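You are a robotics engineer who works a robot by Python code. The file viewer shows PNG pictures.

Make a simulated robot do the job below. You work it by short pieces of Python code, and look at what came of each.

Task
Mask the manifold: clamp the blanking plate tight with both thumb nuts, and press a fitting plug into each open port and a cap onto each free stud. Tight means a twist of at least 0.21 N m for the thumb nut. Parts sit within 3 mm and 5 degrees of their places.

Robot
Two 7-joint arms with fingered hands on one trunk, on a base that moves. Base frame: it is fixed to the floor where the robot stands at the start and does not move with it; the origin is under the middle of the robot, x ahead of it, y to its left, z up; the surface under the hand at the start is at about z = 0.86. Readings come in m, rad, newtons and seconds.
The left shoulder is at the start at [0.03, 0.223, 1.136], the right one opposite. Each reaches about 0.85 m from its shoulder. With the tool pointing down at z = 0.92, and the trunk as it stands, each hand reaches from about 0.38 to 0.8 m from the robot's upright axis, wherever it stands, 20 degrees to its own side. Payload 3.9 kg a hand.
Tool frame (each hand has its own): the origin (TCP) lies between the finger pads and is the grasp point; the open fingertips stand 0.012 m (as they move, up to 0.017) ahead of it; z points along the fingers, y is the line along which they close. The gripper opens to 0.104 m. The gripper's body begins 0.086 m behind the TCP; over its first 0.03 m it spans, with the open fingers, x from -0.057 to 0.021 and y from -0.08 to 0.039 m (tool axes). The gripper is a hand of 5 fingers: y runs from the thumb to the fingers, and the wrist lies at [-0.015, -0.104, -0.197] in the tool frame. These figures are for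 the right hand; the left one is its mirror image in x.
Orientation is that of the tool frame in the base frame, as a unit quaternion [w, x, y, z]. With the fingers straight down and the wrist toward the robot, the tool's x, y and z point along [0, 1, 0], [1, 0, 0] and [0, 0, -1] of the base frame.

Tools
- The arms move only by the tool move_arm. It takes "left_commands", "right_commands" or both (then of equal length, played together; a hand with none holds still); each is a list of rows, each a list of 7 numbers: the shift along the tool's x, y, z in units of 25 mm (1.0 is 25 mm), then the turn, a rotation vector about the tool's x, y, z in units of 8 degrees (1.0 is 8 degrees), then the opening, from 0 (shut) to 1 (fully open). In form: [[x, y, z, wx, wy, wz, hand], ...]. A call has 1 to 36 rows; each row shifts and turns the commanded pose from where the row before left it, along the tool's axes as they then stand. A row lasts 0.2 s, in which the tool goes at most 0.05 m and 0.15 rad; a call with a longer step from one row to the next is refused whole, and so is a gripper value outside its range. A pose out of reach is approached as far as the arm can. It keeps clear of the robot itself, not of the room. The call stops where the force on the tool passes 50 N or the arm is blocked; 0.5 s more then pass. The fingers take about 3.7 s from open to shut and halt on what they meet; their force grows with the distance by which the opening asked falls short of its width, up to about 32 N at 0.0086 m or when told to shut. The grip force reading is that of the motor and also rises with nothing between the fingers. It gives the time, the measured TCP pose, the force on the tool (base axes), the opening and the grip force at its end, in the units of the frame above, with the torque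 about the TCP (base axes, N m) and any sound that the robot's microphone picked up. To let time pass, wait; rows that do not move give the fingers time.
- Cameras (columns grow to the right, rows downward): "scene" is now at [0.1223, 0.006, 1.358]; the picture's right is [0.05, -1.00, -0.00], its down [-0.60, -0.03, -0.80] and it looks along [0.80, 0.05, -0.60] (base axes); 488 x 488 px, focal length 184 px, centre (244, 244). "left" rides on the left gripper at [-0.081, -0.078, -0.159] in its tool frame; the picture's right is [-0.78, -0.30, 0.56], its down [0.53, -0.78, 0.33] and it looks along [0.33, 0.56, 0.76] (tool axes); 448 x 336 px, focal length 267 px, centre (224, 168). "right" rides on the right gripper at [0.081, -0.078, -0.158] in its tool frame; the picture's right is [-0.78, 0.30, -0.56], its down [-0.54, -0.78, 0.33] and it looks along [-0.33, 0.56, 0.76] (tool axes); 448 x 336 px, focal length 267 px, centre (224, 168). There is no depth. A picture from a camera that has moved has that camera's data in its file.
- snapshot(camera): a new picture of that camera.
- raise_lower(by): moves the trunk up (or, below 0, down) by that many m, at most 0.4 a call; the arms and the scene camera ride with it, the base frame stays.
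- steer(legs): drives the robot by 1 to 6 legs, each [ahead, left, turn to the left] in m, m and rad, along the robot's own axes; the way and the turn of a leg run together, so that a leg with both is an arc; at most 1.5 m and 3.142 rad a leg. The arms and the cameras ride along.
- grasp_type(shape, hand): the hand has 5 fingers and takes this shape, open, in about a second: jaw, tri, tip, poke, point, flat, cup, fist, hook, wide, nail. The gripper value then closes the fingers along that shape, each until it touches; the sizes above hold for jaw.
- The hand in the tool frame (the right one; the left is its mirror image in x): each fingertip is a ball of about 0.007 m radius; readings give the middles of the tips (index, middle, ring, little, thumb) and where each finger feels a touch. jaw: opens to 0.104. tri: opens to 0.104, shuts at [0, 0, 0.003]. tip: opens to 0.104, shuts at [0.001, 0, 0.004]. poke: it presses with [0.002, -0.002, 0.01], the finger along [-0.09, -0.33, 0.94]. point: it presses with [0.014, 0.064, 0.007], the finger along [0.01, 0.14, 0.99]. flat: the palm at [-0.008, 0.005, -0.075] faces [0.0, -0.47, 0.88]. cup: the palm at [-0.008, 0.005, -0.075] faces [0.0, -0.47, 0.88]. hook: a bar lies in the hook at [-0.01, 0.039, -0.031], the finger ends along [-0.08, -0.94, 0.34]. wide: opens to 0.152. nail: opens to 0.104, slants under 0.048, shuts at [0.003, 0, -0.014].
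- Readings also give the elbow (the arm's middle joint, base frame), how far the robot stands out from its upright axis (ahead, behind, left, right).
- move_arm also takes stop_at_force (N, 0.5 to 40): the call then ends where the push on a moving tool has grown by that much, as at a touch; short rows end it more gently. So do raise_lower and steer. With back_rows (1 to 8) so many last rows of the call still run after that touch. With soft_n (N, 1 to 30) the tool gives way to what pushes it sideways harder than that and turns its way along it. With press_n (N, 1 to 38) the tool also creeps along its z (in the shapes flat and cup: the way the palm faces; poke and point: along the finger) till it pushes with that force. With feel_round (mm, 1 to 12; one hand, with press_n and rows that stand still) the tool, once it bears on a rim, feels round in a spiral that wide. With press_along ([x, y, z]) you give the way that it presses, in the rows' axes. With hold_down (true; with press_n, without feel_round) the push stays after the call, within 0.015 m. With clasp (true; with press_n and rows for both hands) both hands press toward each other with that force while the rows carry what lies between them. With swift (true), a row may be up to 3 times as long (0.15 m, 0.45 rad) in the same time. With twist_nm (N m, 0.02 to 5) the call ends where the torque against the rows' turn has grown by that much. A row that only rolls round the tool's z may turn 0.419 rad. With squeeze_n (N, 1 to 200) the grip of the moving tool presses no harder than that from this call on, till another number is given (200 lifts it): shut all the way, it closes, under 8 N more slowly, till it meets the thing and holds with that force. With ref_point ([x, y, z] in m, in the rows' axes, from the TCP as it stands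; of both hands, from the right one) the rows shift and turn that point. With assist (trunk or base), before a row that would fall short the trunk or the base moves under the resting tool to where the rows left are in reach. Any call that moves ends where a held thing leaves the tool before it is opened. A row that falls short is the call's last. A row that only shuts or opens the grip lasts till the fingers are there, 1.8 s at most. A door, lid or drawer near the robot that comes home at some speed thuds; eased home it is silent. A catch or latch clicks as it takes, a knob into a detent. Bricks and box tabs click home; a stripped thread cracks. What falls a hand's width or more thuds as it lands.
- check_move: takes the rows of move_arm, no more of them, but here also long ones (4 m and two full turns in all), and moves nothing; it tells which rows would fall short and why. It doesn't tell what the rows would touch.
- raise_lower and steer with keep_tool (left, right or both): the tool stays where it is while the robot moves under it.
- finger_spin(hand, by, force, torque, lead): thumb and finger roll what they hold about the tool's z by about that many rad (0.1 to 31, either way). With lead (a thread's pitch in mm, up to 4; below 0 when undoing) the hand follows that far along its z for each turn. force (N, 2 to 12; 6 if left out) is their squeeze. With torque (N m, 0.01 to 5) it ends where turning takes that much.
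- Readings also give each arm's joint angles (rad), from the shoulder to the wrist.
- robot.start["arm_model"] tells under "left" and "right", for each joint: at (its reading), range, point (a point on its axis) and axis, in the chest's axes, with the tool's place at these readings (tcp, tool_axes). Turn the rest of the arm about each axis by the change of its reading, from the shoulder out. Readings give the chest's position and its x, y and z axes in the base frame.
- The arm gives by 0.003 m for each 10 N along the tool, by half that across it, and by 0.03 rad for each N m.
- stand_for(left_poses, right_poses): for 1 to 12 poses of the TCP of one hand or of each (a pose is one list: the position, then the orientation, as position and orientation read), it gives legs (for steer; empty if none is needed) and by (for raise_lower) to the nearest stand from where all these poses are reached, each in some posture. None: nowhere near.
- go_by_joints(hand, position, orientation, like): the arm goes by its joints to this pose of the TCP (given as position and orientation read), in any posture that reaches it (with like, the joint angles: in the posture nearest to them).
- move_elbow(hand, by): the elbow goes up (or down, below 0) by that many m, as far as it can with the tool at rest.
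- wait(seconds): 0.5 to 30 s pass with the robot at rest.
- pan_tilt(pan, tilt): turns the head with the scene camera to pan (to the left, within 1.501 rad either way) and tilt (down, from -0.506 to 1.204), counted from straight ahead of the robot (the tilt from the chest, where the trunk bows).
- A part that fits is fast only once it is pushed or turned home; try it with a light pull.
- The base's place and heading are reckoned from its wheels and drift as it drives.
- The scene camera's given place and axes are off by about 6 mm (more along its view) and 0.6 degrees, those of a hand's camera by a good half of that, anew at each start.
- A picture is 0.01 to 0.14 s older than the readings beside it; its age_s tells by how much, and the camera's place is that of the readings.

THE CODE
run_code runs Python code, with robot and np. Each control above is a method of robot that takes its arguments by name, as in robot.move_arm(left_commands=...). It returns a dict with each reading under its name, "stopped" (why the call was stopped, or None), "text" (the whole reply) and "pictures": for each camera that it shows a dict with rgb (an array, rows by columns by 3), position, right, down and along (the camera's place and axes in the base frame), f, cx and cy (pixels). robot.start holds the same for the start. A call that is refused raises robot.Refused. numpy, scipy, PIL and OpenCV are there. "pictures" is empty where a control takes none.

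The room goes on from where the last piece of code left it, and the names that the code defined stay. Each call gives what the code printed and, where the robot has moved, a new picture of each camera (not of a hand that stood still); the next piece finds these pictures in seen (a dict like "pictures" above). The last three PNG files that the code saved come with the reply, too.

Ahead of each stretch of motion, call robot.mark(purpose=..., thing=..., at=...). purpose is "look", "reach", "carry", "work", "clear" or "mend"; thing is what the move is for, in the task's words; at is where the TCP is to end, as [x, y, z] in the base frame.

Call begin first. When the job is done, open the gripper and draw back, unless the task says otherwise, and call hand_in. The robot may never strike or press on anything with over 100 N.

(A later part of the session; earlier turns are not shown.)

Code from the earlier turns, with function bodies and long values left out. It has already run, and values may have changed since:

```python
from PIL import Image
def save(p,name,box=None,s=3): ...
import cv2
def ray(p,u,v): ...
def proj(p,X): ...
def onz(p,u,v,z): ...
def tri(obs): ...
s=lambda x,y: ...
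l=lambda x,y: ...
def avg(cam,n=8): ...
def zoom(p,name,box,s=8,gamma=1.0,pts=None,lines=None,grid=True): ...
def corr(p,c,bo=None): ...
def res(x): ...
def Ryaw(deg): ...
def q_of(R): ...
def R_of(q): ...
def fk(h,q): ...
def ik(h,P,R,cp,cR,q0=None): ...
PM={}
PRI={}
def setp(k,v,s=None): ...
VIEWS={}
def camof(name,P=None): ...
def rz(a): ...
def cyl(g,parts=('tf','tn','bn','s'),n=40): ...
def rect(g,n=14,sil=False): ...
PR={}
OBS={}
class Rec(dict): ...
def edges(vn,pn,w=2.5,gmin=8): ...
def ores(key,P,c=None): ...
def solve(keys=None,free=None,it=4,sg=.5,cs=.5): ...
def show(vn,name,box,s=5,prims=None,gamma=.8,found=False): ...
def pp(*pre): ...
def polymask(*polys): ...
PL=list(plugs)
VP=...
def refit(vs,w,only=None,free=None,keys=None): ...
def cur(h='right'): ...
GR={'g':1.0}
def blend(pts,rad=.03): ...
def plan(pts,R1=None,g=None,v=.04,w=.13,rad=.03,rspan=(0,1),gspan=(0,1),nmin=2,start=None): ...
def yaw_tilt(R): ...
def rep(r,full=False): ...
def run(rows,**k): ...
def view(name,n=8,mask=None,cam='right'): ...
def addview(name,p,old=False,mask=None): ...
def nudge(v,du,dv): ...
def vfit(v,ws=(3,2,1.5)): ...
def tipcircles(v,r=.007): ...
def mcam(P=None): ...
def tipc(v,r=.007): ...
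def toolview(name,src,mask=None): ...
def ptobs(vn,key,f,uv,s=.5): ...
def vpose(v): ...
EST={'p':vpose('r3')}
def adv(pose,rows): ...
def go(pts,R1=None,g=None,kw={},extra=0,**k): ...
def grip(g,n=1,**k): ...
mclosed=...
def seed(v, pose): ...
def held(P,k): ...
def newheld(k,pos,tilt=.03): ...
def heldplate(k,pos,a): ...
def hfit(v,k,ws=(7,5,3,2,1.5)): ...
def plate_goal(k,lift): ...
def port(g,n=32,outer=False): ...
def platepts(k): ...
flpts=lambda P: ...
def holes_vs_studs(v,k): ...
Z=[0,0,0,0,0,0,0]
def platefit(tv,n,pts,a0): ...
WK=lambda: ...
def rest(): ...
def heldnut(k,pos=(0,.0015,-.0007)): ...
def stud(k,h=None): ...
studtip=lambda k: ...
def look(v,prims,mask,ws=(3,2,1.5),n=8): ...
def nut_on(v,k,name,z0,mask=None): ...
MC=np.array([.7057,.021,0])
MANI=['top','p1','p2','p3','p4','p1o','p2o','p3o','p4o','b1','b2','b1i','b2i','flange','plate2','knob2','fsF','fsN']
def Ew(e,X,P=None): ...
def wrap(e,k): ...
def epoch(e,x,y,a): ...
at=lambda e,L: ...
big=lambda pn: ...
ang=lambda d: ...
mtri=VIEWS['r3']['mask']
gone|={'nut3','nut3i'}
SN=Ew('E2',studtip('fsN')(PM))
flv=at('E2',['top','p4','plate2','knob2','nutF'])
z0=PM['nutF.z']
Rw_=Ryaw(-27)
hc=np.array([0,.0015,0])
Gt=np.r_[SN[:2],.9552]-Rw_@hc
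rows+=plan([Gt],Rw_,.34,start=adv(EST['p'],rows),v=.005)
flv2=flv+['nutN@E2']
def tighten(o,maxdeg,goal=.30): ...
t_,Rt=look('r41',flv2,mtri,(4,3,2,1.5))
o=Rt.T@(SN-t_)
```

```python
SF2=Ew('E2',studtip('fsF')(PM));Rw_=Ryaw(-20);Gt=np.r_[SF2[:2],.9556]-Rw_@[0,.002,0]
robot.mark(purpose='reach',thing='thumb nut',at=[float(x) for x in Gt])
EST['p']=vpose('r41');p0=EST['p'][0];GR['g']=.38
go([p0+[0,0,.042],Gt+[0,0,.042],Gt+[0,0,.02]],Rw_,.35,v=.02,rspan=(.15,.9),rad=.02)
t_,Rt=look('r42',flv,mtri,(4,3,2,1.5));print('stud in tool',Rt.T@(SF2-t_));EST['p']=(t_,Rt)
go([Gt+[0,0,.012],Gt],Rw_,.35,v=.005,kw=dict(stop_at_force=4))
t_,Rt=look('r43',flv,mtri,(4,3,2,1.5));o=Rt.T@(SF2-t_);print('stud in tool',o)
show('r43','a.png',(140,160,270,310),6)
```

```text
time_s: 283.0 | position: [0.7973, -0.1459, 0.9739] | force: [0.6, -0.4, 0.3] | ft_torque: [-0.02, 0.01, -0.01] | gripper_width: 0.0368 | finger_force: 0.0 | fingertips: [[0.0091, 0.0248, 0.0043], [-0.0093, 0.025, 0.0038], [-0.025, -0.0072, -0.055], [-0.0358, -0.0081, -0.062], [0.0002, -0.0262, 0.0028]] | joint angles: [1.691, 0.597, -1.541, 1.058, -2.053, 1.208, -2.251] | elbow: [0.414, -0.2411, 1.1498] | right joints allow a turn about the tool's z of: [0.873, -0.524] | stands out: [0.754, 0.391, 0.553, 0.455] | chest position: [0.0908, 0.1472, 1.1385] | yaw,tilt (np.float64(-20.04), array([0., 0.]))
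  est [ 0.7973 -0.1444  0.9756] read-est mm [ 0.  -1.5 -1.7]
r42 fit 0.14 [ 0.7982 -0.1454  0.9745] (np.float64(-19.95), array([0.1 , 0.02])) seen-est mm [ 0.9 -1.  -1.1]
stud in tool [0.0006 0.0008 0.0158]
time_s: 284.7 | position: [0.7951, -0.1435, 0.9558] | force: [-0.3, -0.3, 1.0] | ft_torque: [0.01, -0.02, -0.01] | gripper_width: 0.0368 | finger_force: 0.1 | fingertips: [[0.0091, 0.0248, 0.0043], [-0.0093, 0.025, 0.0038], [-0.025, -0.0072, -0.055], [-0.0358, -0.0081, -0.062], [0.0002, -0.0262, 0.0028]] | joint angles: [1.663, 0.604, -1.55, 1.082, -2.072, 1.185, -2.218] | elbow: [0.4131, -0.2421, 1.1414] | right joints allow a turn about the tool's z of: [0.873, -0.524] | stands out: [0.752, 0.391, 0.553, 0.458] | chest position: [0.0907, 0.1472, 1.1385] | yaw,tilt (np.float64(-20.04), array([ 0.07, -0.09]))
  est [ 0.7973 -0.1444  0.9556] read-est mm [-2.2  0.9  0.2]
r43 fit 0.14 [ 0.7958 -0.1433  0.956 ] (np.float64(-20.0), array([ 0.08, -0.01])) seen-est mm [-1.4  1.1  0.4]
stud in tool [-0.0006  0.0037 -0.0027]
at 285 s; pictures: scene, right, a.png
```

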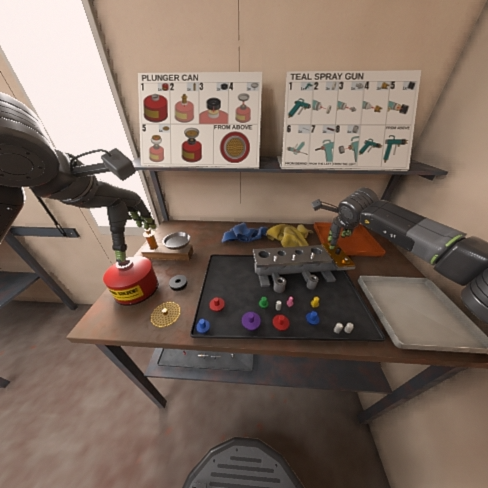

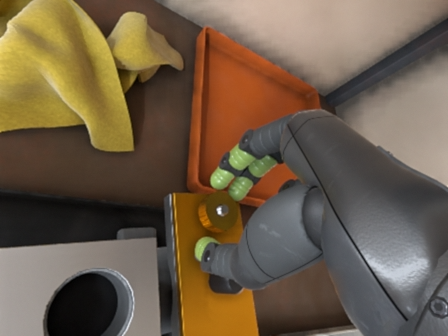

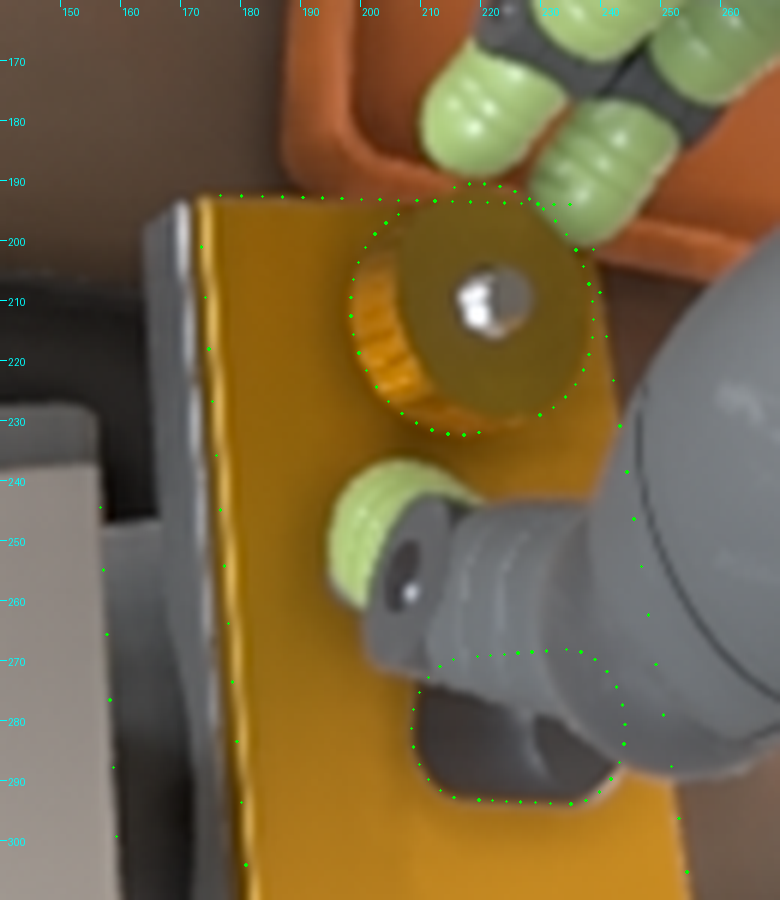

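```python
robot.mark(purpose='work',thing='thumb nut',at=[float(x) for x in Gt])
print(tighten(o,34,.28));EST['p']=cur()
t_,Rt=look('r44',flv,mtri,(4,3,2,1.5));o=Rt.T@(SF2-t_);print('stud in tool',o)
show('r44','a.png',(140,160,270,310),6)
```

```text
time_s: 286.8 | position: [0.7966, -0.1417, 0.954] | force: [0.1, 2.1, 0.6] | mean force: [0.35, 1.3, -0.13] | ft_torque: [0.0, -0.02, 0.05] | gripper_width: 0.0192 | finger_force: 18.6 | fingertips: [[0.0087, 0.0161, 0.0041], [-0.0105, 0.0181, 0.0044], [-0.0253, -0.0068, -0.0636], [-0.0367, -0.0079, -0.0679], [0.0003, -0.0164, 0.0028]] | touch: [[0.0061, 0.0128, 0.0033], [-0.0084, 0.0144, 0.0039], -, -, [-0.0007, -0.0115, 0.0033]] | joint angles: [1.663, 0.599, -1.55, 1.07, -2.072, 1.182, -2.224] | elbow: [0.4114, -0.244, 1.1403] | right joints allow a turn about the tool's z of: [0.873, -0.524] | stands out: [0.749, 0.391, 0.553, 0.455] | chest position: [0.0924, 0.1477, 1.1387] | yaw,tilt (np.float64(-19.95), array([ 0.07, -0.09]))
time_s: 288.5 | position: [0.7969, -0.1413, 0.9542] | force: [1.4, 2.3, -0.1] | ft_torque: [-0.01, -0.04, 0.09] | gripper_width: 0.016 | finger_force: 27.3 | fingertips: [[0.0087, 0.0161, 0.0041], [-0.009, 0.0178, 0.0042], [-0.025, -0.0046, -0.0654], [-0.0372, -0.0054, -0.0695], [-0.0036, -0.0159, 0.0035]] | touch: [[0.0065, 0.0111, 0.0046], [-0.0065, 0.0148, 0.004], -, -, [-0.0033, -0.0102, 0.003]] | joint angles: [1.676, 0.532, -1.578, 1.025, -2.138, 1.306, -1.983] | elbow: [0.4216, -0.2231, 1.1449] | right joints allow a turn about the tool's z of: [0.698, -0.698] | stands out: [0.743, 0.391, 0.554, 0.436] | chest position: [0.0929, 0.1481, 1.1387] | yaw,tilt (np.float64(-33.95), array([ 0.11, -0.2 ]))
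time_s: 290.7 | position: [0.798, -0.1422, 0.9546] | force: [-0.7, 3.0, -0.9] | ft_torque: [-0.01, -0.01, 0.28] | gripper_width: 0.016 | finger_force: 26.8 | fingertips: [[0.0087, 0.0161, 0.0041], [-0.0114, 0.0178, 0.0047], [-0.025, -0.0046, -0.0654], [-0.0372, -0.0054, -0.0695], [-0.0022, -0.016, 0.0034]] | touch: [[0.007, 0.0133, 0.0028], [-0.0086, 0.0142, 0.0039], -, -, [-0.002, -0.012, 0.0035]] | joint angles: [1.681, 0.463, -1.593, 0.942, -2.164, 1.396, -1.829] | elbow: [0.4336, -0.2017, 1.1457] | right joints allow a turn about the tool's z of: [0.524, -0.873] | stands out: [0.741, 0.392, 0.553, 0.416] | chest position: [0.0919, 0.1479, 1.1387] | stopped in row 7 (right hand): the torque grew by the amount asked; the commanded pose is now the measured one | yaw,tilt (np.float64(-44.57), array([ 0.19, -0.17]))
time_s: 292.3 | position: [0.7982, -0.1427, 0.9543] | force: [0.5, -0.5, 0.2] | mean force: [-0.08, 0.57, 0.16] | ft_torque: [-0.02, 0.0, 0.0] | gripper_width: 0.0396 | finger_force: 0.0 | fingertips: [[0.0094, 0.0274, 0.004], [-0.0089, 0.0272, 0.0039], [-0.0247, -0.0074, -0.058], [-0.0367, -0.0075, -0.0631], [-0.0005, -0.0279, 0.0024]] | joint angles: [1.681, 0.459, -1.593, 0.937, -2.164, 1.4, -1.824] | elbow: [0.4342, -0.1992, 1.1446] | right joints allow a turn about the tool's z of: [0.524, -0.873] | stands out: [0.748, 0.391, 0.553, 0.415] | chest position: [0.0922, 0.1477, 1.1387] | yaw,tilt (np.float64(-44.97), array([ 0.26, -0.02]))
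[0.09, 0.28]
r44 fit 0.28 [ 0.7984 -0.1425  0.9545] (np.float64(-44.99), array([ 0.06, -0.16])) seen-est mm [0.2 0.2 0.2]
stud in tool [-0.0014  0.0024 -0.0042]
at 292 s; pictures: scene, right, a.png
```

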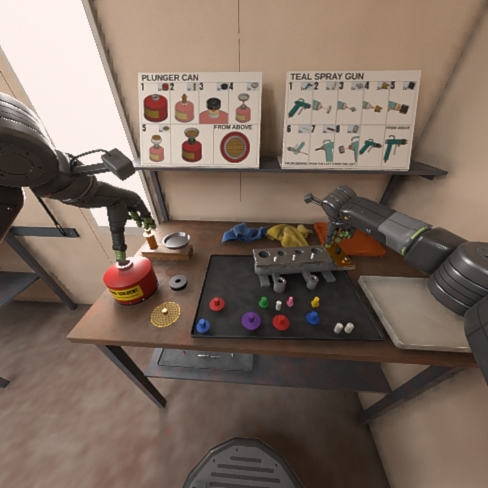

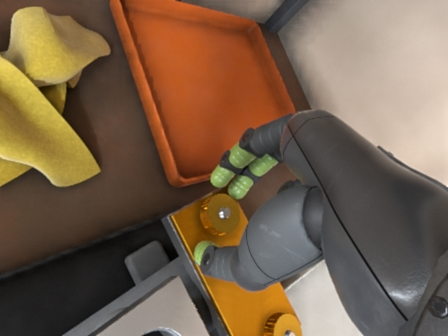

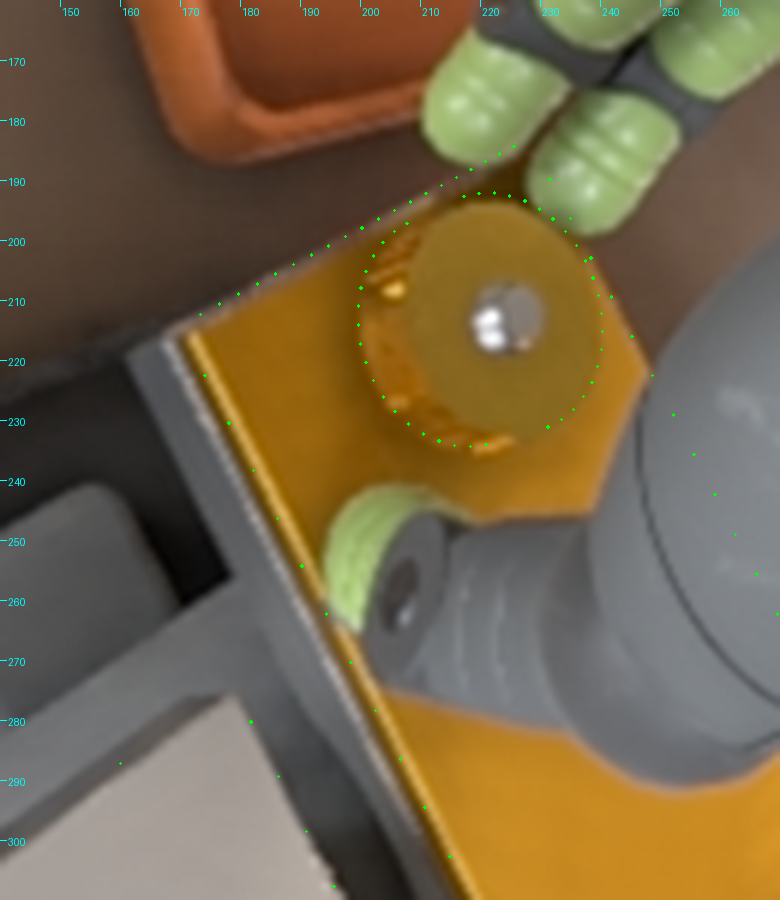

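```python
PRI['ch']=(.0013,.0002)
for k,r_ in (('p1',.0178),('p2',.013),('p3',.013),('b1',.0087)): PM[k+'.r']=r_
PM['ch']=.0013
VP['r31']+=at('E2',['p1o','p2o','p3o'])
for v in ('r35','r37','r41'): VP[v]=VP[v]+['p4o@E2']
WV=[v for v in VP if not v.startswith('T')]
for w in (1.2,1.2): print(refit(WV,w,keys=WK()))
pp('p1','p2','p3','p4','b1','b2','b.','ch','m.','E2','right',*PL,'cap')
show('r31','a.png',(30,160,230,330),6)
show('r12','b.png',(50,170,200,325),7)
im1=zoom(VIEWS['r4']['p'],'c.png',(35,0,95,60),9,.55);im2=zoom(VIEWS['r4']['p'],'c.png',(122,80,182,140),9,.55);im3=zoom(VIEWS['r15']['p'],'c.png',(268,276,328,336),9,.55);im4=zoom(VIEWS['r32']['p'],'c.png',(292,274,352,334),9,.55)
W=Image.new('RGB',(1080,1080));[W.paste(i,p_) for i,p_ in zip((im1,im2,im3,im4),((0,0),(540,0),(0,540),(540,540)))];W.save('c.png')
```

```text
0.16987556335432175
0.17697709920882732
p1.x=705.1(0.4)  p1.y=115.2(0.5)  p1.r=18.4(0.1)
p2.x=711.9(0.4)  p2.y=53.0(0.4)  p2.r=13.2(0.1)
p3.x=719.2(0.3)  p3.y=-8.9(0.4)  p3.r=13.0(0.0)
p4.x=726.6(0.3)  p4.y=-70.3(0.4)  p4.r=17.8(0.0)
b1.x=623.6(0.4)  b1.y=64.5(0.4)  b1.r=9.0(0.1)  b1.ro=17.5(0.0)
b2.x=636.6(0.3)  b2.y=-44.9(0.4)  b2.r=6.0(0.1)  b2.ro=14.6(0.0)
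b.z=916.0(0.7)  b.h=37.4(0.2)  b.dz=1.3(0.1)
ch=1.4(0.0)
m.x=706.1(0.3)  m.y=21.0(0.4)  m.z=958.7(0.7)  m.a=118.8(1.3)  m.hx=41.8(0.1)  m.hy=126.5(0.1)  m.dz=-0.0(0.1)
E2.x=6.1(0.4)  E2.y=-0.1(0.4)  E2.a=47.6(0.9)
right.c0=0.8(0.3)  right.c1=1.8(0.3)  right.c2=2.1(0.8)  right.c3=-4.1(0.9)  right.c4=-1.9(0.9)  right.c5=3.8(1.0)
pink.x=572.5(0.4)  pink.y=32.0(0.4)  pink.zt=902.1(0.7)  pink.zf=881.4(0.7)  pink.rf=9.4(0.0)  pink.rs=5.1(0.0)
yellow.x=575.5(0.3)  yellow.y=-44.5(0.4)  yellow.zt=902.2(0.8)  yellow.zf=880.3(0.7)  yellow.rf=11.2(0.0)  yellow.rs=6.6(0.1)
green.x=564.7(0.4)  green.y=112.5(0.4)  green.zt=904.8(0.7)  green.zf=880.7(0.7)  green.rf=14.1(0.1)  green.rs=6.6(0.1)
blueR.x=524.0(0.3)  blueR.y=-25.2(0.4)  blueR.zt=904.5(0.8)  blueR.zf=881.3(0.8)  blueR.rf=17.8(0.0)  blueR.rs=6.6(0.0)
blueL.x=481.5(0.6)  blueL.y=280.0(0.5)  blueL.zt=905.5(0.8)  blueL.zf=882.2(0.8)  blueL.rf=17.8(0.0)  blueL.rs=6.6(0.0)
redM.x=507.4(0.4)  redM.y=65.9(0.4)  redM.zt=902.6(1.1)  redM.zf=879.7(0.8)  redM.rf=22.7(0.1)  redM.rs=7.1(0.1)
redL.x=553.8(0.6)  redL.y=254.8(0.5)  redL.zt=903.0(0.8)  redL.zf=881.8(0.8)  redL.rf=22.3(0.1)  redL.rs=8.0(0.0)
purple.x=507.2(0.5)  purple.y=149.6(0.4)  purple.zt=904.6(1.1)  purple.zf=881.1(0.8)  purple.rf=26.5(0.1)  purple.rs=7.2(0.2)
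cap.z=889.9(0.8)  cap.h=24.8(0.3)  cap.r=7.8(0.0)  capA.x=500.1(0.3)  capA.y=-89.4(0.4)  capB.x=502.9(0.3)  capB.y=-118.7(0.4)  capC.x=562.0(0.4)  capC.y=67.0(0.4)
at 292 s; pictures: a.png, b.png, c.png
```

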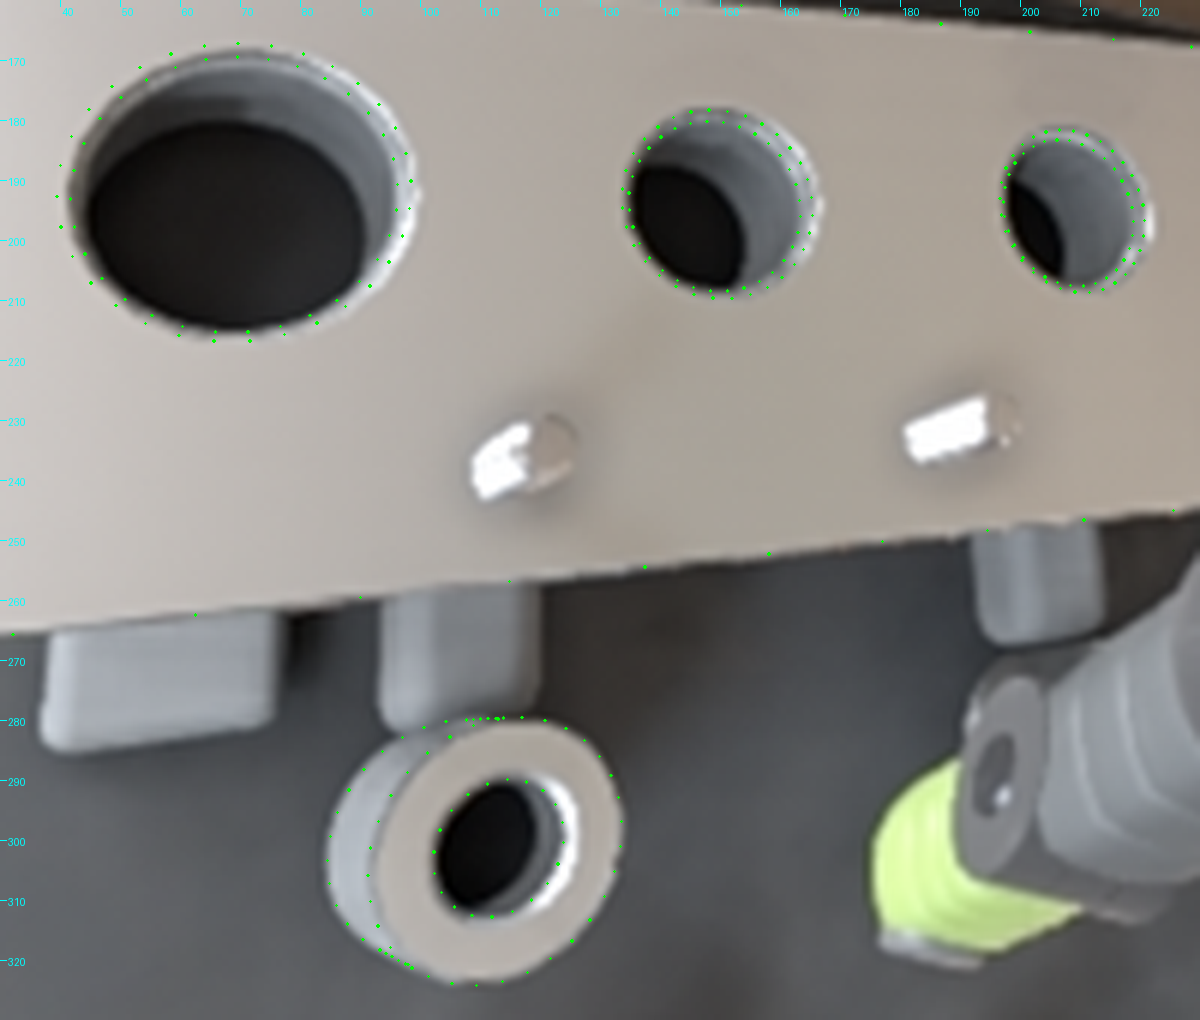

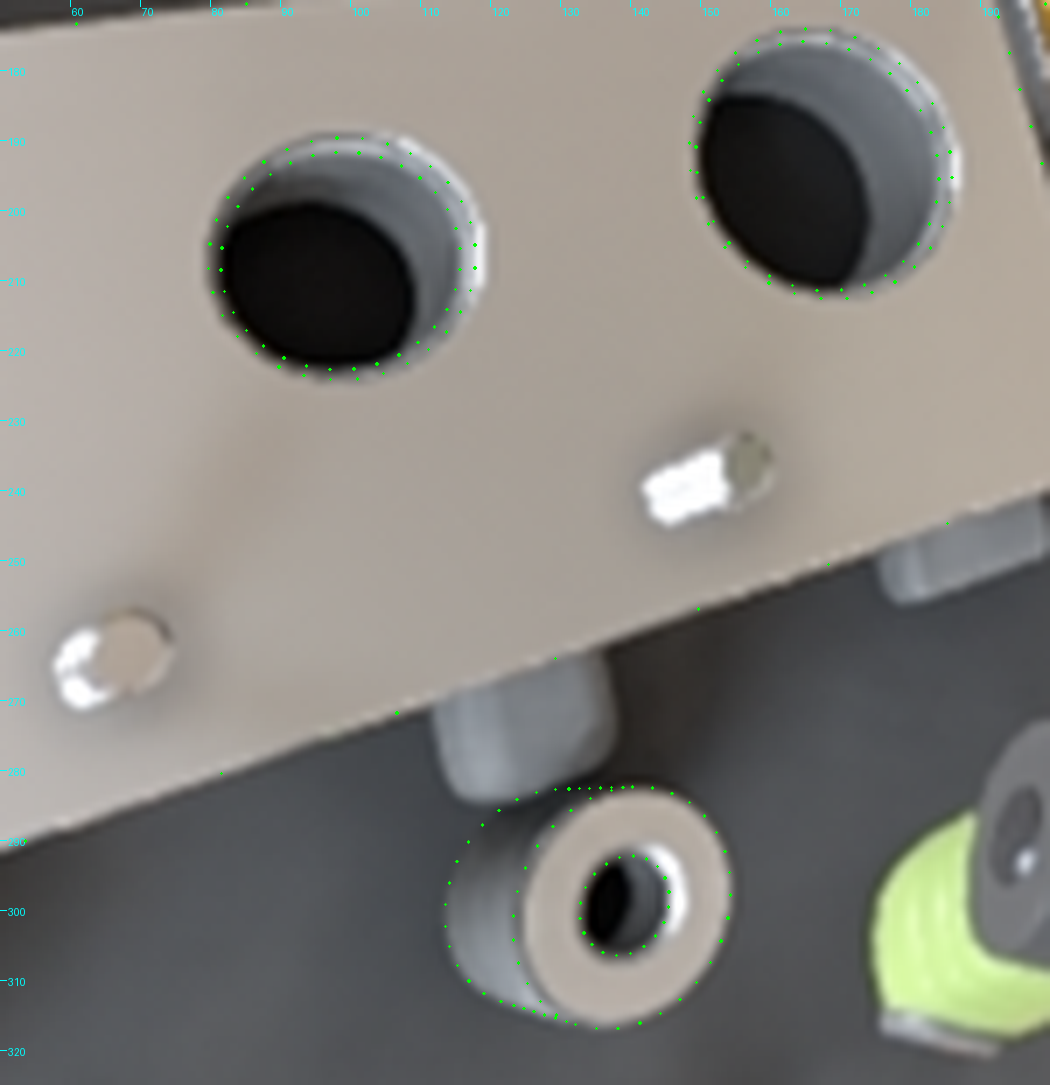

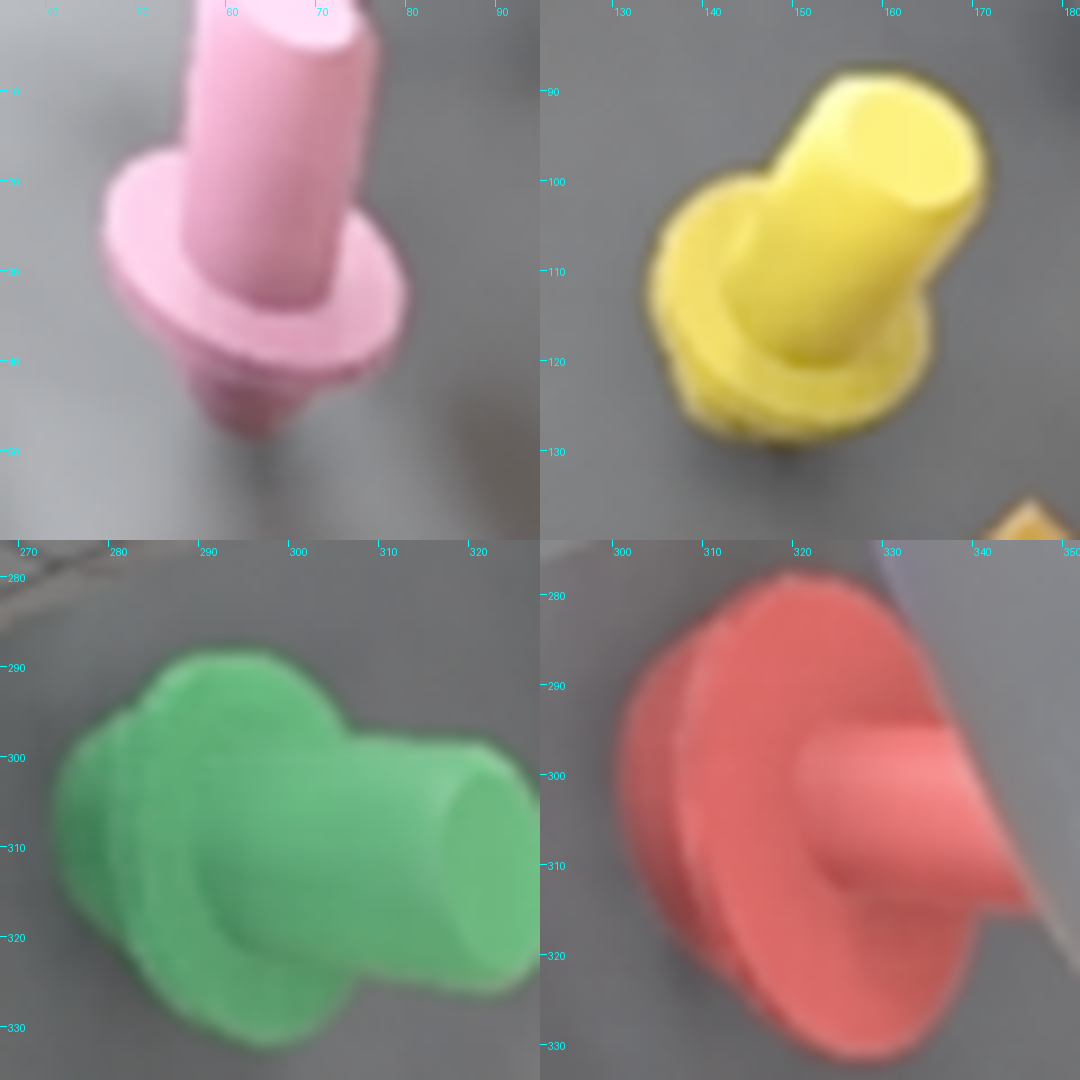

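```python
m=mcam()
def onx(u,v,x): o_,d=ray(m,u,v);return o_+d*(x-o_[0])/d[0]
print('closed: DIP',onx(216,180,.016),'PIP',onx(238,156,.017),'thumb IP',onx(214,231,.009))
print('open .36: DIP',onx(224,160,.016),'PIP',onx(245,140,.017),'thumb IP',onx(206,256,.009))
c=camof('r31');Mi=lambda X:rz(PM['m.a']).T@(rz(PM['E2.a']).T@(X-MC-[PM['E2.x'],PM['E2.y'],0])+MC-[PM['m.x'],PM['m.y'],0])
print('foot',Mi(onz(c,39,284,.875)),Mi(onz(c,75,280,.875)),'b1',Mi(Ew('E2',np.array([PM['b1.x'],PM['b1.y'],0]))),'b2',Mi(Ew('E2',np.array([PM['b2.x'],PM['b2.y'],0]))))
setp('st.h',.02,.005);setp('st.r',.0037,.001)
for k,(x,y) in zip(('s1','s2','s3'),((.678,.08),(.686,.018),(.693,-.044))):
    k='t'+k[1];setp(k+'.x',x,.01);setp(k+'.y',y,.01)
    PR[k]=cyl(lambda P,k=k:(P[k+'.x'],P[k+'.y'],P['m.z'],P['m.z']+P['st.h']-.001,P['st.r']),('tf','bn','s'),16);MANI.append(k);wrap('E1',k);wrap('E2',k)
ttip=lambda k,e='':(lambda P:Ew(e,np.array([P[k+'.x'],P[k+'.y'],P['m.z']+P['st.h']]),P))
ptobs('r31','t1t',ttip('t1','E2'),[(122,233.3)],.5);ptobs('r31','t2t',ttip('t2','E2'),[(197.3,229.4)],.7)
ptobs('r12','t2t',ttip('t2'),[(68.9,262.4)],.5);ptobs('r12','t3t',ttip('t3'),[(156.8,236)],.4)
ptobs('l0','t1t',ttip('t1'),[(326.6,32.3)],1)
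solve([k for k in OBS if k[1] in('t1t','t2t','t3t')],lambda n:n[:2] in('t1','t2','t3','st'),it=10,cs=50);pp('t1','t2','t3','st')
ims=[]
for v,e,k in (('r31','E2','t1'),('r31','E2','t2'),('r12','','t2'),('r12','','t3'),('r2','','t1'),('r2','','t2'),('r2','','t3'),('r3','','t3'),('r40','E2','t3'),('r32','E2','t1'),('r32','E2','t2'),('r1','','t1')):
    u=proj(camof(v),ttip(k,e)(PM)-[0,0,.01]).astype(int)
    ims.append(show(v,'c.png',(u[0]-18,u[1]-18,u[0]+18,u[1]+18),8,[k+('@'+e if e else '')]))
W=Image.new('RGB',(288*4,288*3));[W.paste(im,(288*(i%4),288*(i//4))) for i,im in enumerate(ims)];W.save('c.png')
```

```text
closed: DIP [ 0.016  0.017 -0.008] PIP [ 0.017   0.0277 -0.0304] thumb IP [ 0.009  -0.0203 -0.0171]
open .36: DIP [ 0.016   0.0352 -0.0085] PIP [ 0.017   0.0411 -0.0324] thumb IP [ 0.009  -0.0361 -0.0179]
foot [-0.0541  0.1078  0.875 ] [-0.0551  0.079   0.875 ] b1 [-0.0768  0.053   0.    ] b2 [-0.0768 -0.0572  0.    ]
t1.x=672.2(0.4)  t1.y=78.7(0.5)
t2.x=679.0(0.3)  t2.y=16.8(0.3)
t3.x=686.5(0.3)  t3.y=-45.0(0.6)
st.h=21.9(1.3)  st.r=3.7(0.0)
at 292 s; pictures: c.png
```

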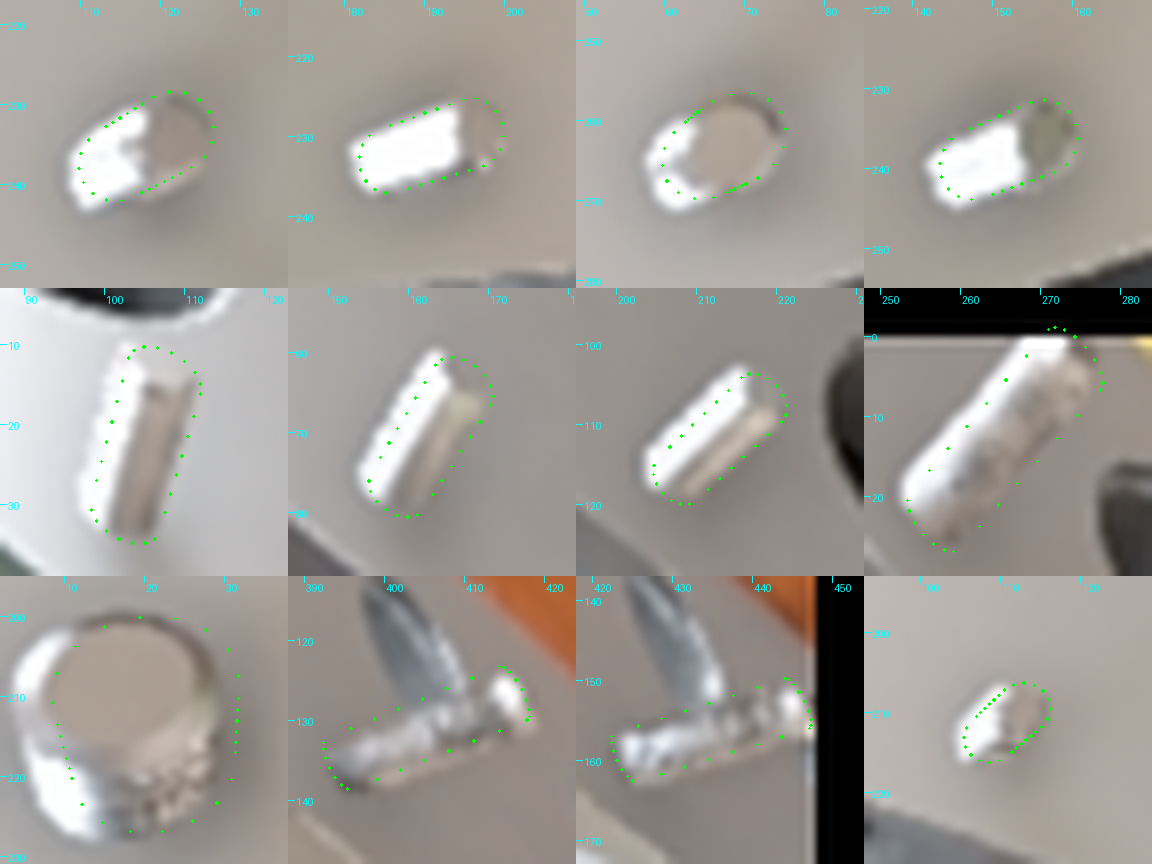

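```python
for k in PL:
    PRI[k+'.zf']=(.8807,.0003);PRI[k+'.zt']=(.9035,.0005)
solve(WK())
mopen=polymask([(204,182),(232,135),(280,110),(320,105),(448,180),(448,336),(352,336),(345,305),(328,268),(318,264),(255,292),(200,270),(192,243),(200,229),(237,236),(247,205),(262,185),(243,207),(228,207)])
def plugpos(k): return np.array([PM[k+'.x'],PM[k+'.y'],PM[k+'.zf']])
def visible(cands,pose,mask,frac=.4):
    m=mcam();c=dict(m);c['position']=pose[0]+pose[1]@m['position']
    for a in('right','down','along'): c[a]=pose[1]@m[a]
    out=[]
    for pn in cands:
        X=PR[pn](c['position'])[0](PM)
        if len(X)==0: continue
        uv=proj(c,X);ok=((X-c['position'])@c['along']>0)&(uv[:,0]>2)&(uv[:,0]<446)&(uv[:,1]>2)&(uv[:,1]<334)
        ok&=~mask[np.clip(uv[:,1].astype(int),0,335),np.clip(uv[:,0].astype(int),0,447)]
        if ok.mean()>=(frac if not pn.startswith(('top','plate')) else .12): out.append(pn)
    return out
def loose(): return [k for k in [q+'F' for q in PL]+['capA','capB','capC'] if k not in gone]
EP={'e':'E2'}
def fixed(): return at(EP['e'],[k for k in ['top','p1','p2','p3','p4','p1o','p2o','p3o','p4o','b1','b2','b1i','b2i','plate2','knob2','nutF','nutN'] if k not in gone])
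def alook(v,cands,mask,ws=(5,4,3,2,1.5)):
    pr=visible(cands,EST['p'],mask);print(pr);return look(v,pr,mask,ws)
EST['p']=vpose('r44');p0=EST['p'][0];GR['g']=.38
Rg=Ryaw(-10);G=plugpos('redM')-Rg@[0,.002,0]+[0,0,.0145]
robot.mark(purpose='reach',thing='red plug',at=[float(x) for x in G])
pts=[p0+[0,0,.075],G+[.025,-.02,.125],G+[0,0,.03]]
print(robot.check_move(right_commands=plan(pts,Rg,.28,start=EST['p'],rad=.05,v=.03))['text'])
go(pts,Rg,.28,rad=.05,rspan=(.1,.85),gspan=(.2,.8),v=.03,extra=1)
t_,Rt=alook('r45',loose()+at('E2',['top','b1']),mopen);print('plug in tool',Rt.T@(plugpos('redM')-t_))
show('r45','a.png',(0,0,448,336),3)
```

```text
every row is in reach
right fingertips at the last pose, as now bent (base frame): [[0.533, 0.072, 0.92], [0.53, 0.054, 0.92], [0.494, 0.044, 0.982], [0.491, 0.032, 0.987], [0.478, 0.073, 0.921]]
time_s: 296.5 | position: [0.505, 0.0677, 0.9249] | force: [-0.6, -0.2, -0.4] | ft_torque: [0.02, 0.01, -0.01] | gripper_width: 0.0309 | finger_force: 0.1 | fingertips: [[0.009, 0.0205, 0.0042], [-0.0089, 0.0216, 0.0041], [-0.025, -0.0068, -0.0547], [-0.0364, -0.0091, -0.0621], [-0.0001, -0.0235, 0.0037]] | joint angles: [1.649, 0.562, -1.632, 2.264, -2.22, 1.721, -1.286] | elbow: [0.4215, -0.2307, 1.1375] | right joints allow a turn about the tool's z of: [4.887, -1.222] | stands out: [0.503, 0.392, 0.553, 0.442] | chest position: [0.0912, 0.1492, 1.138] | yaw,tilt (np.float64(-10.39), array([0.09, 0.07]))
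  est [0.5051 0.0663 0.9249] read-est mm [-0.1  1.4  0. ]
['greenF', 'redMF', 'purpleF', 'capA', 'capB', 'capC', 'top@E2', 'b1@E2']
r45 fit 0.24 [0.504  0.0674 0.9248] (np.float64(-10.59), array([0.04, 0.05])) seen-est mm [-1.1  1.1 -0.1]
plug in tool [-0.0009  0.0033  0.0444]
at 297 s; pictures: scene, right, a.png
```

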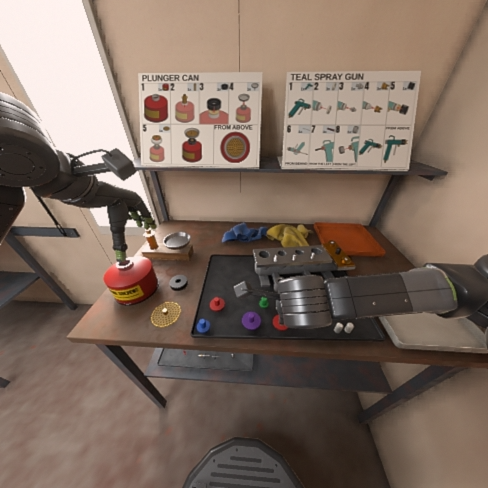

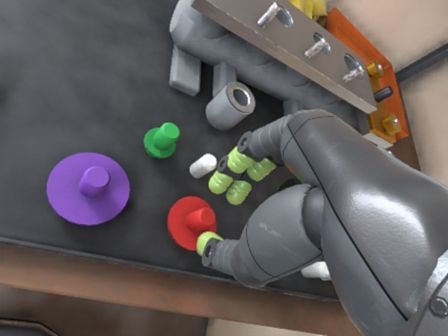

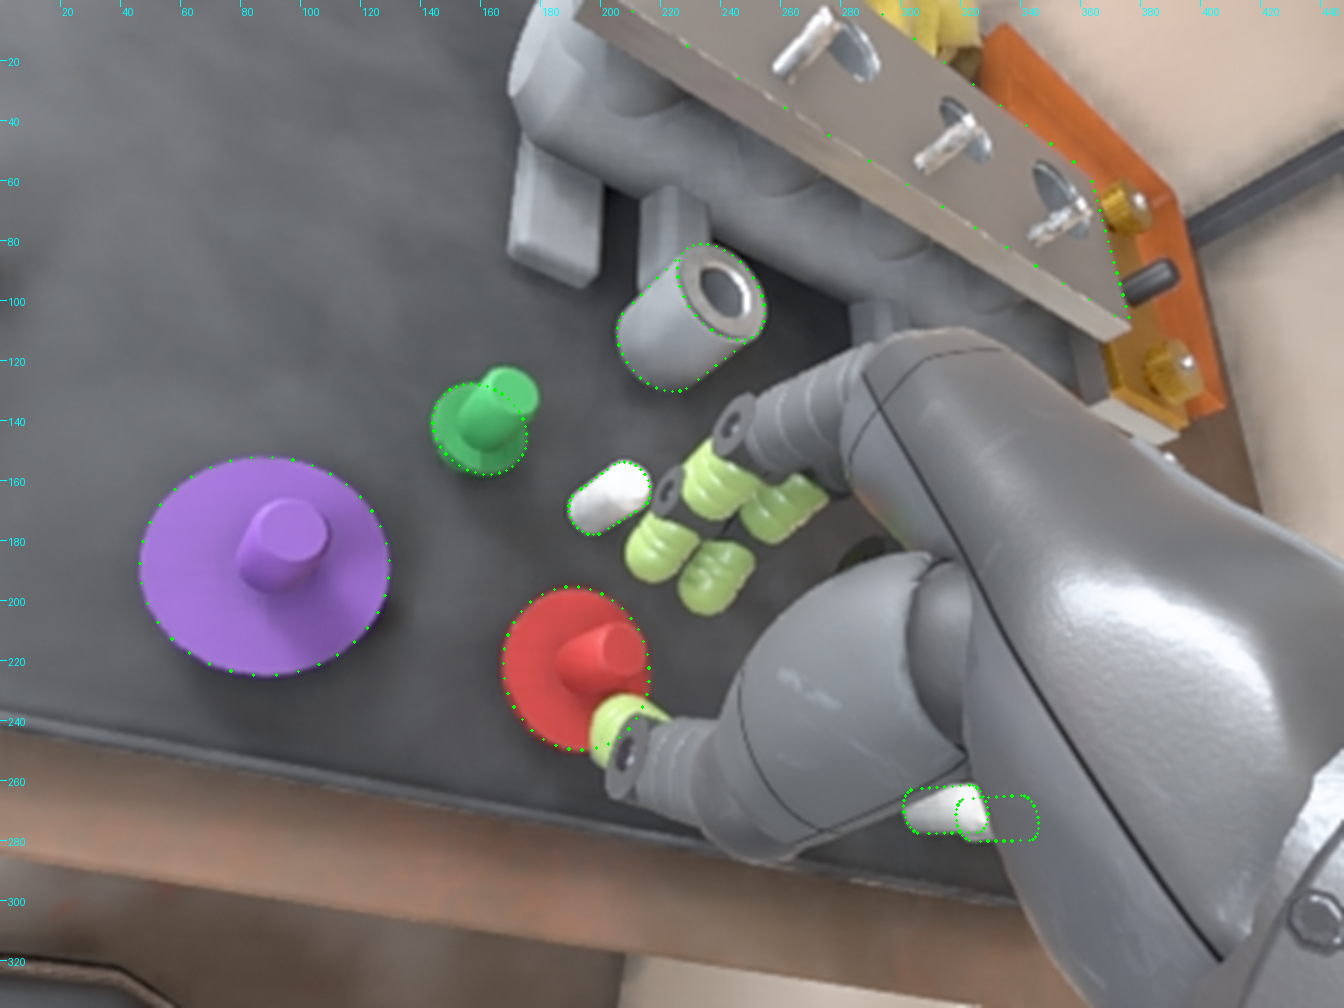

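```python
mplug=polymask([(199,195),(220,163),(235,143),(280,112),(320,105),(448,180),(448,336),(360,336),(322,268),(255,275),(205,248),(199,230),(206,216),(222,219),(241,221),(247,206),(238,215),(234,200),(222,199),(216,212),(203,210)])
setp('stem.h',.0228,.0005);setp('stem.rt',.0062,.0005)
def heldplug(h,k,pos):
    newheld(h,pos,.06)
    PR[h+'F']=cyl(lambda P:(0,0,-.001,0,P[k+'.rf'],*held(P,h)),('tf','bn'),56)
    PR[h+'S']=cyl(lambda P:(0,0,0,P['stem.h'],P['stem.rt'],*held(P,h)),('tf','tn'),24)
def inhand(v,k,pos,zs=.0005):
    n=v[1:];toolview('T'+n,v,mplug);heldplug('h'+n,k,pos);PRI[f'h{n}.z']=(pos[2],zs);VP['T'+n]=[f'h{n}F',f'h{n}S']
    for w in (4,3): edges('T'+n,f'h{n}F',w);solve([('T'+n,f'h{n}F')],lambda q:q in(f'h{n}.x',f'h{n}.y'))
    e=hfit('T'+n,'h'+n,(2.5,2,1.5,1.5));print('held fit',round(e,2));pp(f'h{n}.');return 'h'+n
solve(WK());EST['p']=vpose('r45');G=plugpos('redM')-Rg@[0,.002,0]+[0,0,.0145]
go([G+[0,0,.022],G],Rg,.27,v=.005,kw=dict(stop_at_force=3))
grip(0,4,squeeze_n=10)
gone|={'redMF','redMS'}
t_,Rt=alook('r46',loose()+at('E2',['top','b1']),mclosed);o=Rt.T@(plugpos('redM')-t_);print('plug in tool',o)
h=inhand('r46','redM',o)
show('T46','a.png',(165,165,265,265),9,gamma=.7)
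```

```text
time_s: 298.7 | position: [0.5064, 0.066, 0.8949] | force: [0.3, 0.3, 0.2] | ft_torque: [-0.01, -0.02, -0.02] | gripper_width: 0.026 | finger_force: 0.0 | fingertips: [[0.0073, 0.0179, 0.0033], [-0.0089, 0.0163, 0.003], [-0.0256, -0.0064, -0.0571], [-0.0367, -0.0085, -0.0629], [0.0006, -0.0143, 0.0008]] | joint angles: [1.597, 0.565, -1.688, 2.25, -2.307, 1.676, -1.286] | elbow: [0.4184, -0.2321, 1.1221] | right joints allow a turn about the tool's z of: [4.712, -1.222] | stands out: [0.503, 0.392, 0.553, 0.445] | chest position: [0.0913, 0.1492, 1.138] | yaw,tilt (np.float64(-9.49), array([-0.09, -0.07]))
  est [0.5051 0.0663 0.8949] read-est mm [ 1.3 -0.3 -0. ]
time_s: 300.6 | position: [0.5064, 0.066, 0.8952] | force: [0.5, 0.4, -0.2] | mean force: [-0.17, -0.08, 0.12] | ft_torque: [-0.03, 0.0, 0.0] | gripper_width: 0.0071 | finger_force: 10.2 | fingertips: [[0.009, 0.0091, 0.0044], [-0.0091, 0.0121, 0.0039], [-0.0253, -0.0066, -0.0635], [-0.0359, -0.0057, -0.0671], [-0.0001, -0.0111, 0.0028]] | touch: [[0.0054, 0.0054, 0.0038], [-0.0071, 0.0078, 0.0041], -, -, [-0.0007, -0.0051, 0.0037]] | joint angles: [1.597, 0.565, -1.688, 2.251, -2.307, 1.676, -1.286] | elbow: [0.4184, -0.2321, 1.1221] | right joints allow a turn about the tool's z of: [4.712, -1.222] | stands out: [0.503, 0.392, 0.553, 0.445] | chest position: [0.0913, 0.1492, 1.138] | yaw,tilt (np.float64(-9.49), array([-0.09, -0.07]))
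['greenF', 'purpleF', 'capC', 'top@E2', 'b1@E2']
r46 fit 0.16 [0.5056 0.0671 0.8956] (np.float64(-9.54), array([-0.04,  0.02])) seen-est mm [0.6 0.8 0.6]
plug in tool [-0.0009  0.0016  0.0151]
held fit 0.3
h46.x=-1.2(0.2)  h46.y=0.8(0.3)  h46.z=14.9(0.5)  h46.rx=77.8(14.1)  h46.ry=41.5(12.7)
at 301 s; pictures: scene, right, a.png
```

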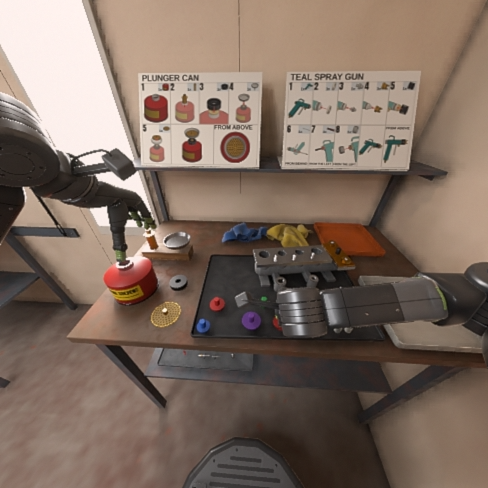

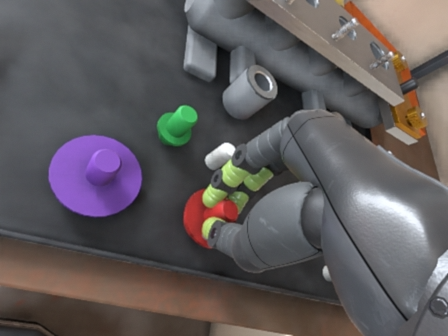

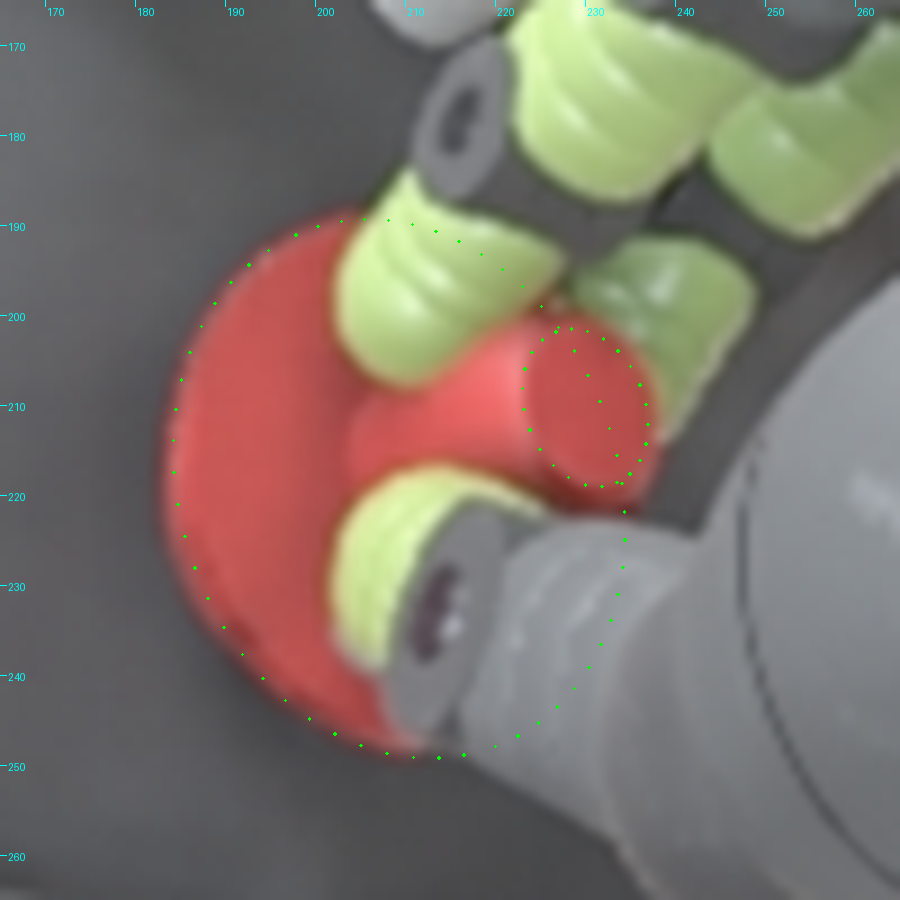

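```python
def portpos(k):
    z=PM['b.z']+PM['b.dz'] if k[0]=='b' else PM['m.z']
    return Ew(EP['e'],np.array([PM[k+'.x'],PM[k+'.y'],z]))
hpos=lambda h:np.array([PM[h+'.x'],PM[h+'.y'],PM[h+'.z']])
EST['p']=vpose('r46');p0=EST['p'][0];Rq=Ryaw(-20);Q=portpos('p4');B=Q-Rq@hpos(h)+[0,0,.002]
robot.mark(purpose='carry',thing='red plug',at=[float(x) for x in B])
go([p0+[0,0,.125],B+[-.012,.008,.058],B+[0,0,.021]],Rq,0,rad=.06,v=.03,extra=1)
def disc(c,r): 
    mm=np.zeros((336,448),np.uint8);cv2.circle(mm,c,r,1,-1);return mm>0
mred=mclosed|disc((209,219),33)
t_,Rt=alook('r47',fixed(),mred);print('port in tool',Rt.T@(Q-t_))
h=inhand('r47','redM',hpos(h))
show('r47','a.png',(0,100,300,336),4);show('T47','b.png',(165,165,265,265),9,gamma=.7)
```

```text
time_s: 304.4 | position: [0.7354, -0.0688, 0.9972] | force: [0.3, -0.2, -0.9] | ft_torque: [-0.01, -0.01, -0.03] | gripper_width: 0.0071 | finger_force: 9.9 | fingertips: [[0.009, 0.0091, 0.0044], [-0.0091, 0.0121, 0.0039], [-0.0249, -0.005, -0.0648], [-0.0365, -0.0052, -0.071], [-0.0001, -0.0111, 0.0028]] | touch: [[0.0053, 0.0056, 0.0041], [-0.0079, 0.0074, 0.004], -, -, [0.0, -0.0057, 0.0036]] | joint angles: [1.752, 0.627, -1.56, 1.415, -2.084, 1.388, -1.97] | elbow: [0.4053, -0.2496, 1.1673] | right joints allow a turn about the tool's z of: [1.396, -0.698] | stands out: [0.685, 0.391, 0.553, 0.466] | chest position: [0.0911, 0.1488, 1.1385] | yaw,tilt (np.float64(-19.7), array([0.09, 0.07]))
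  est [ 0.7366 -0.0681  0.9965] read-est mm [-1.2 -0.7  0.7]
['top@E2', 'p2@E2', 'p3@E2', 'p2o@E2', 'p3o@E2', 'plate2@E2', 'nutN@E2']
r47 fit 0.24 [ 0.7366 -0.0687  0.9974] (np.float64(-19.72), array([0.03, 0.17])) seen-est mm [-0.  -0.7  0.9]
port in tool [-0.0007  0.0006  0.0387]
held fit 0.59
h47.x=-1.3(0.2)  h47.y=-0.1(0.3)  h47.z=14.6(0.5)  h47.rx=46.2(20.9)  h47.ry=36.5(14.0)
at 304 s; pictures: scene, right, a.png, b.png
```

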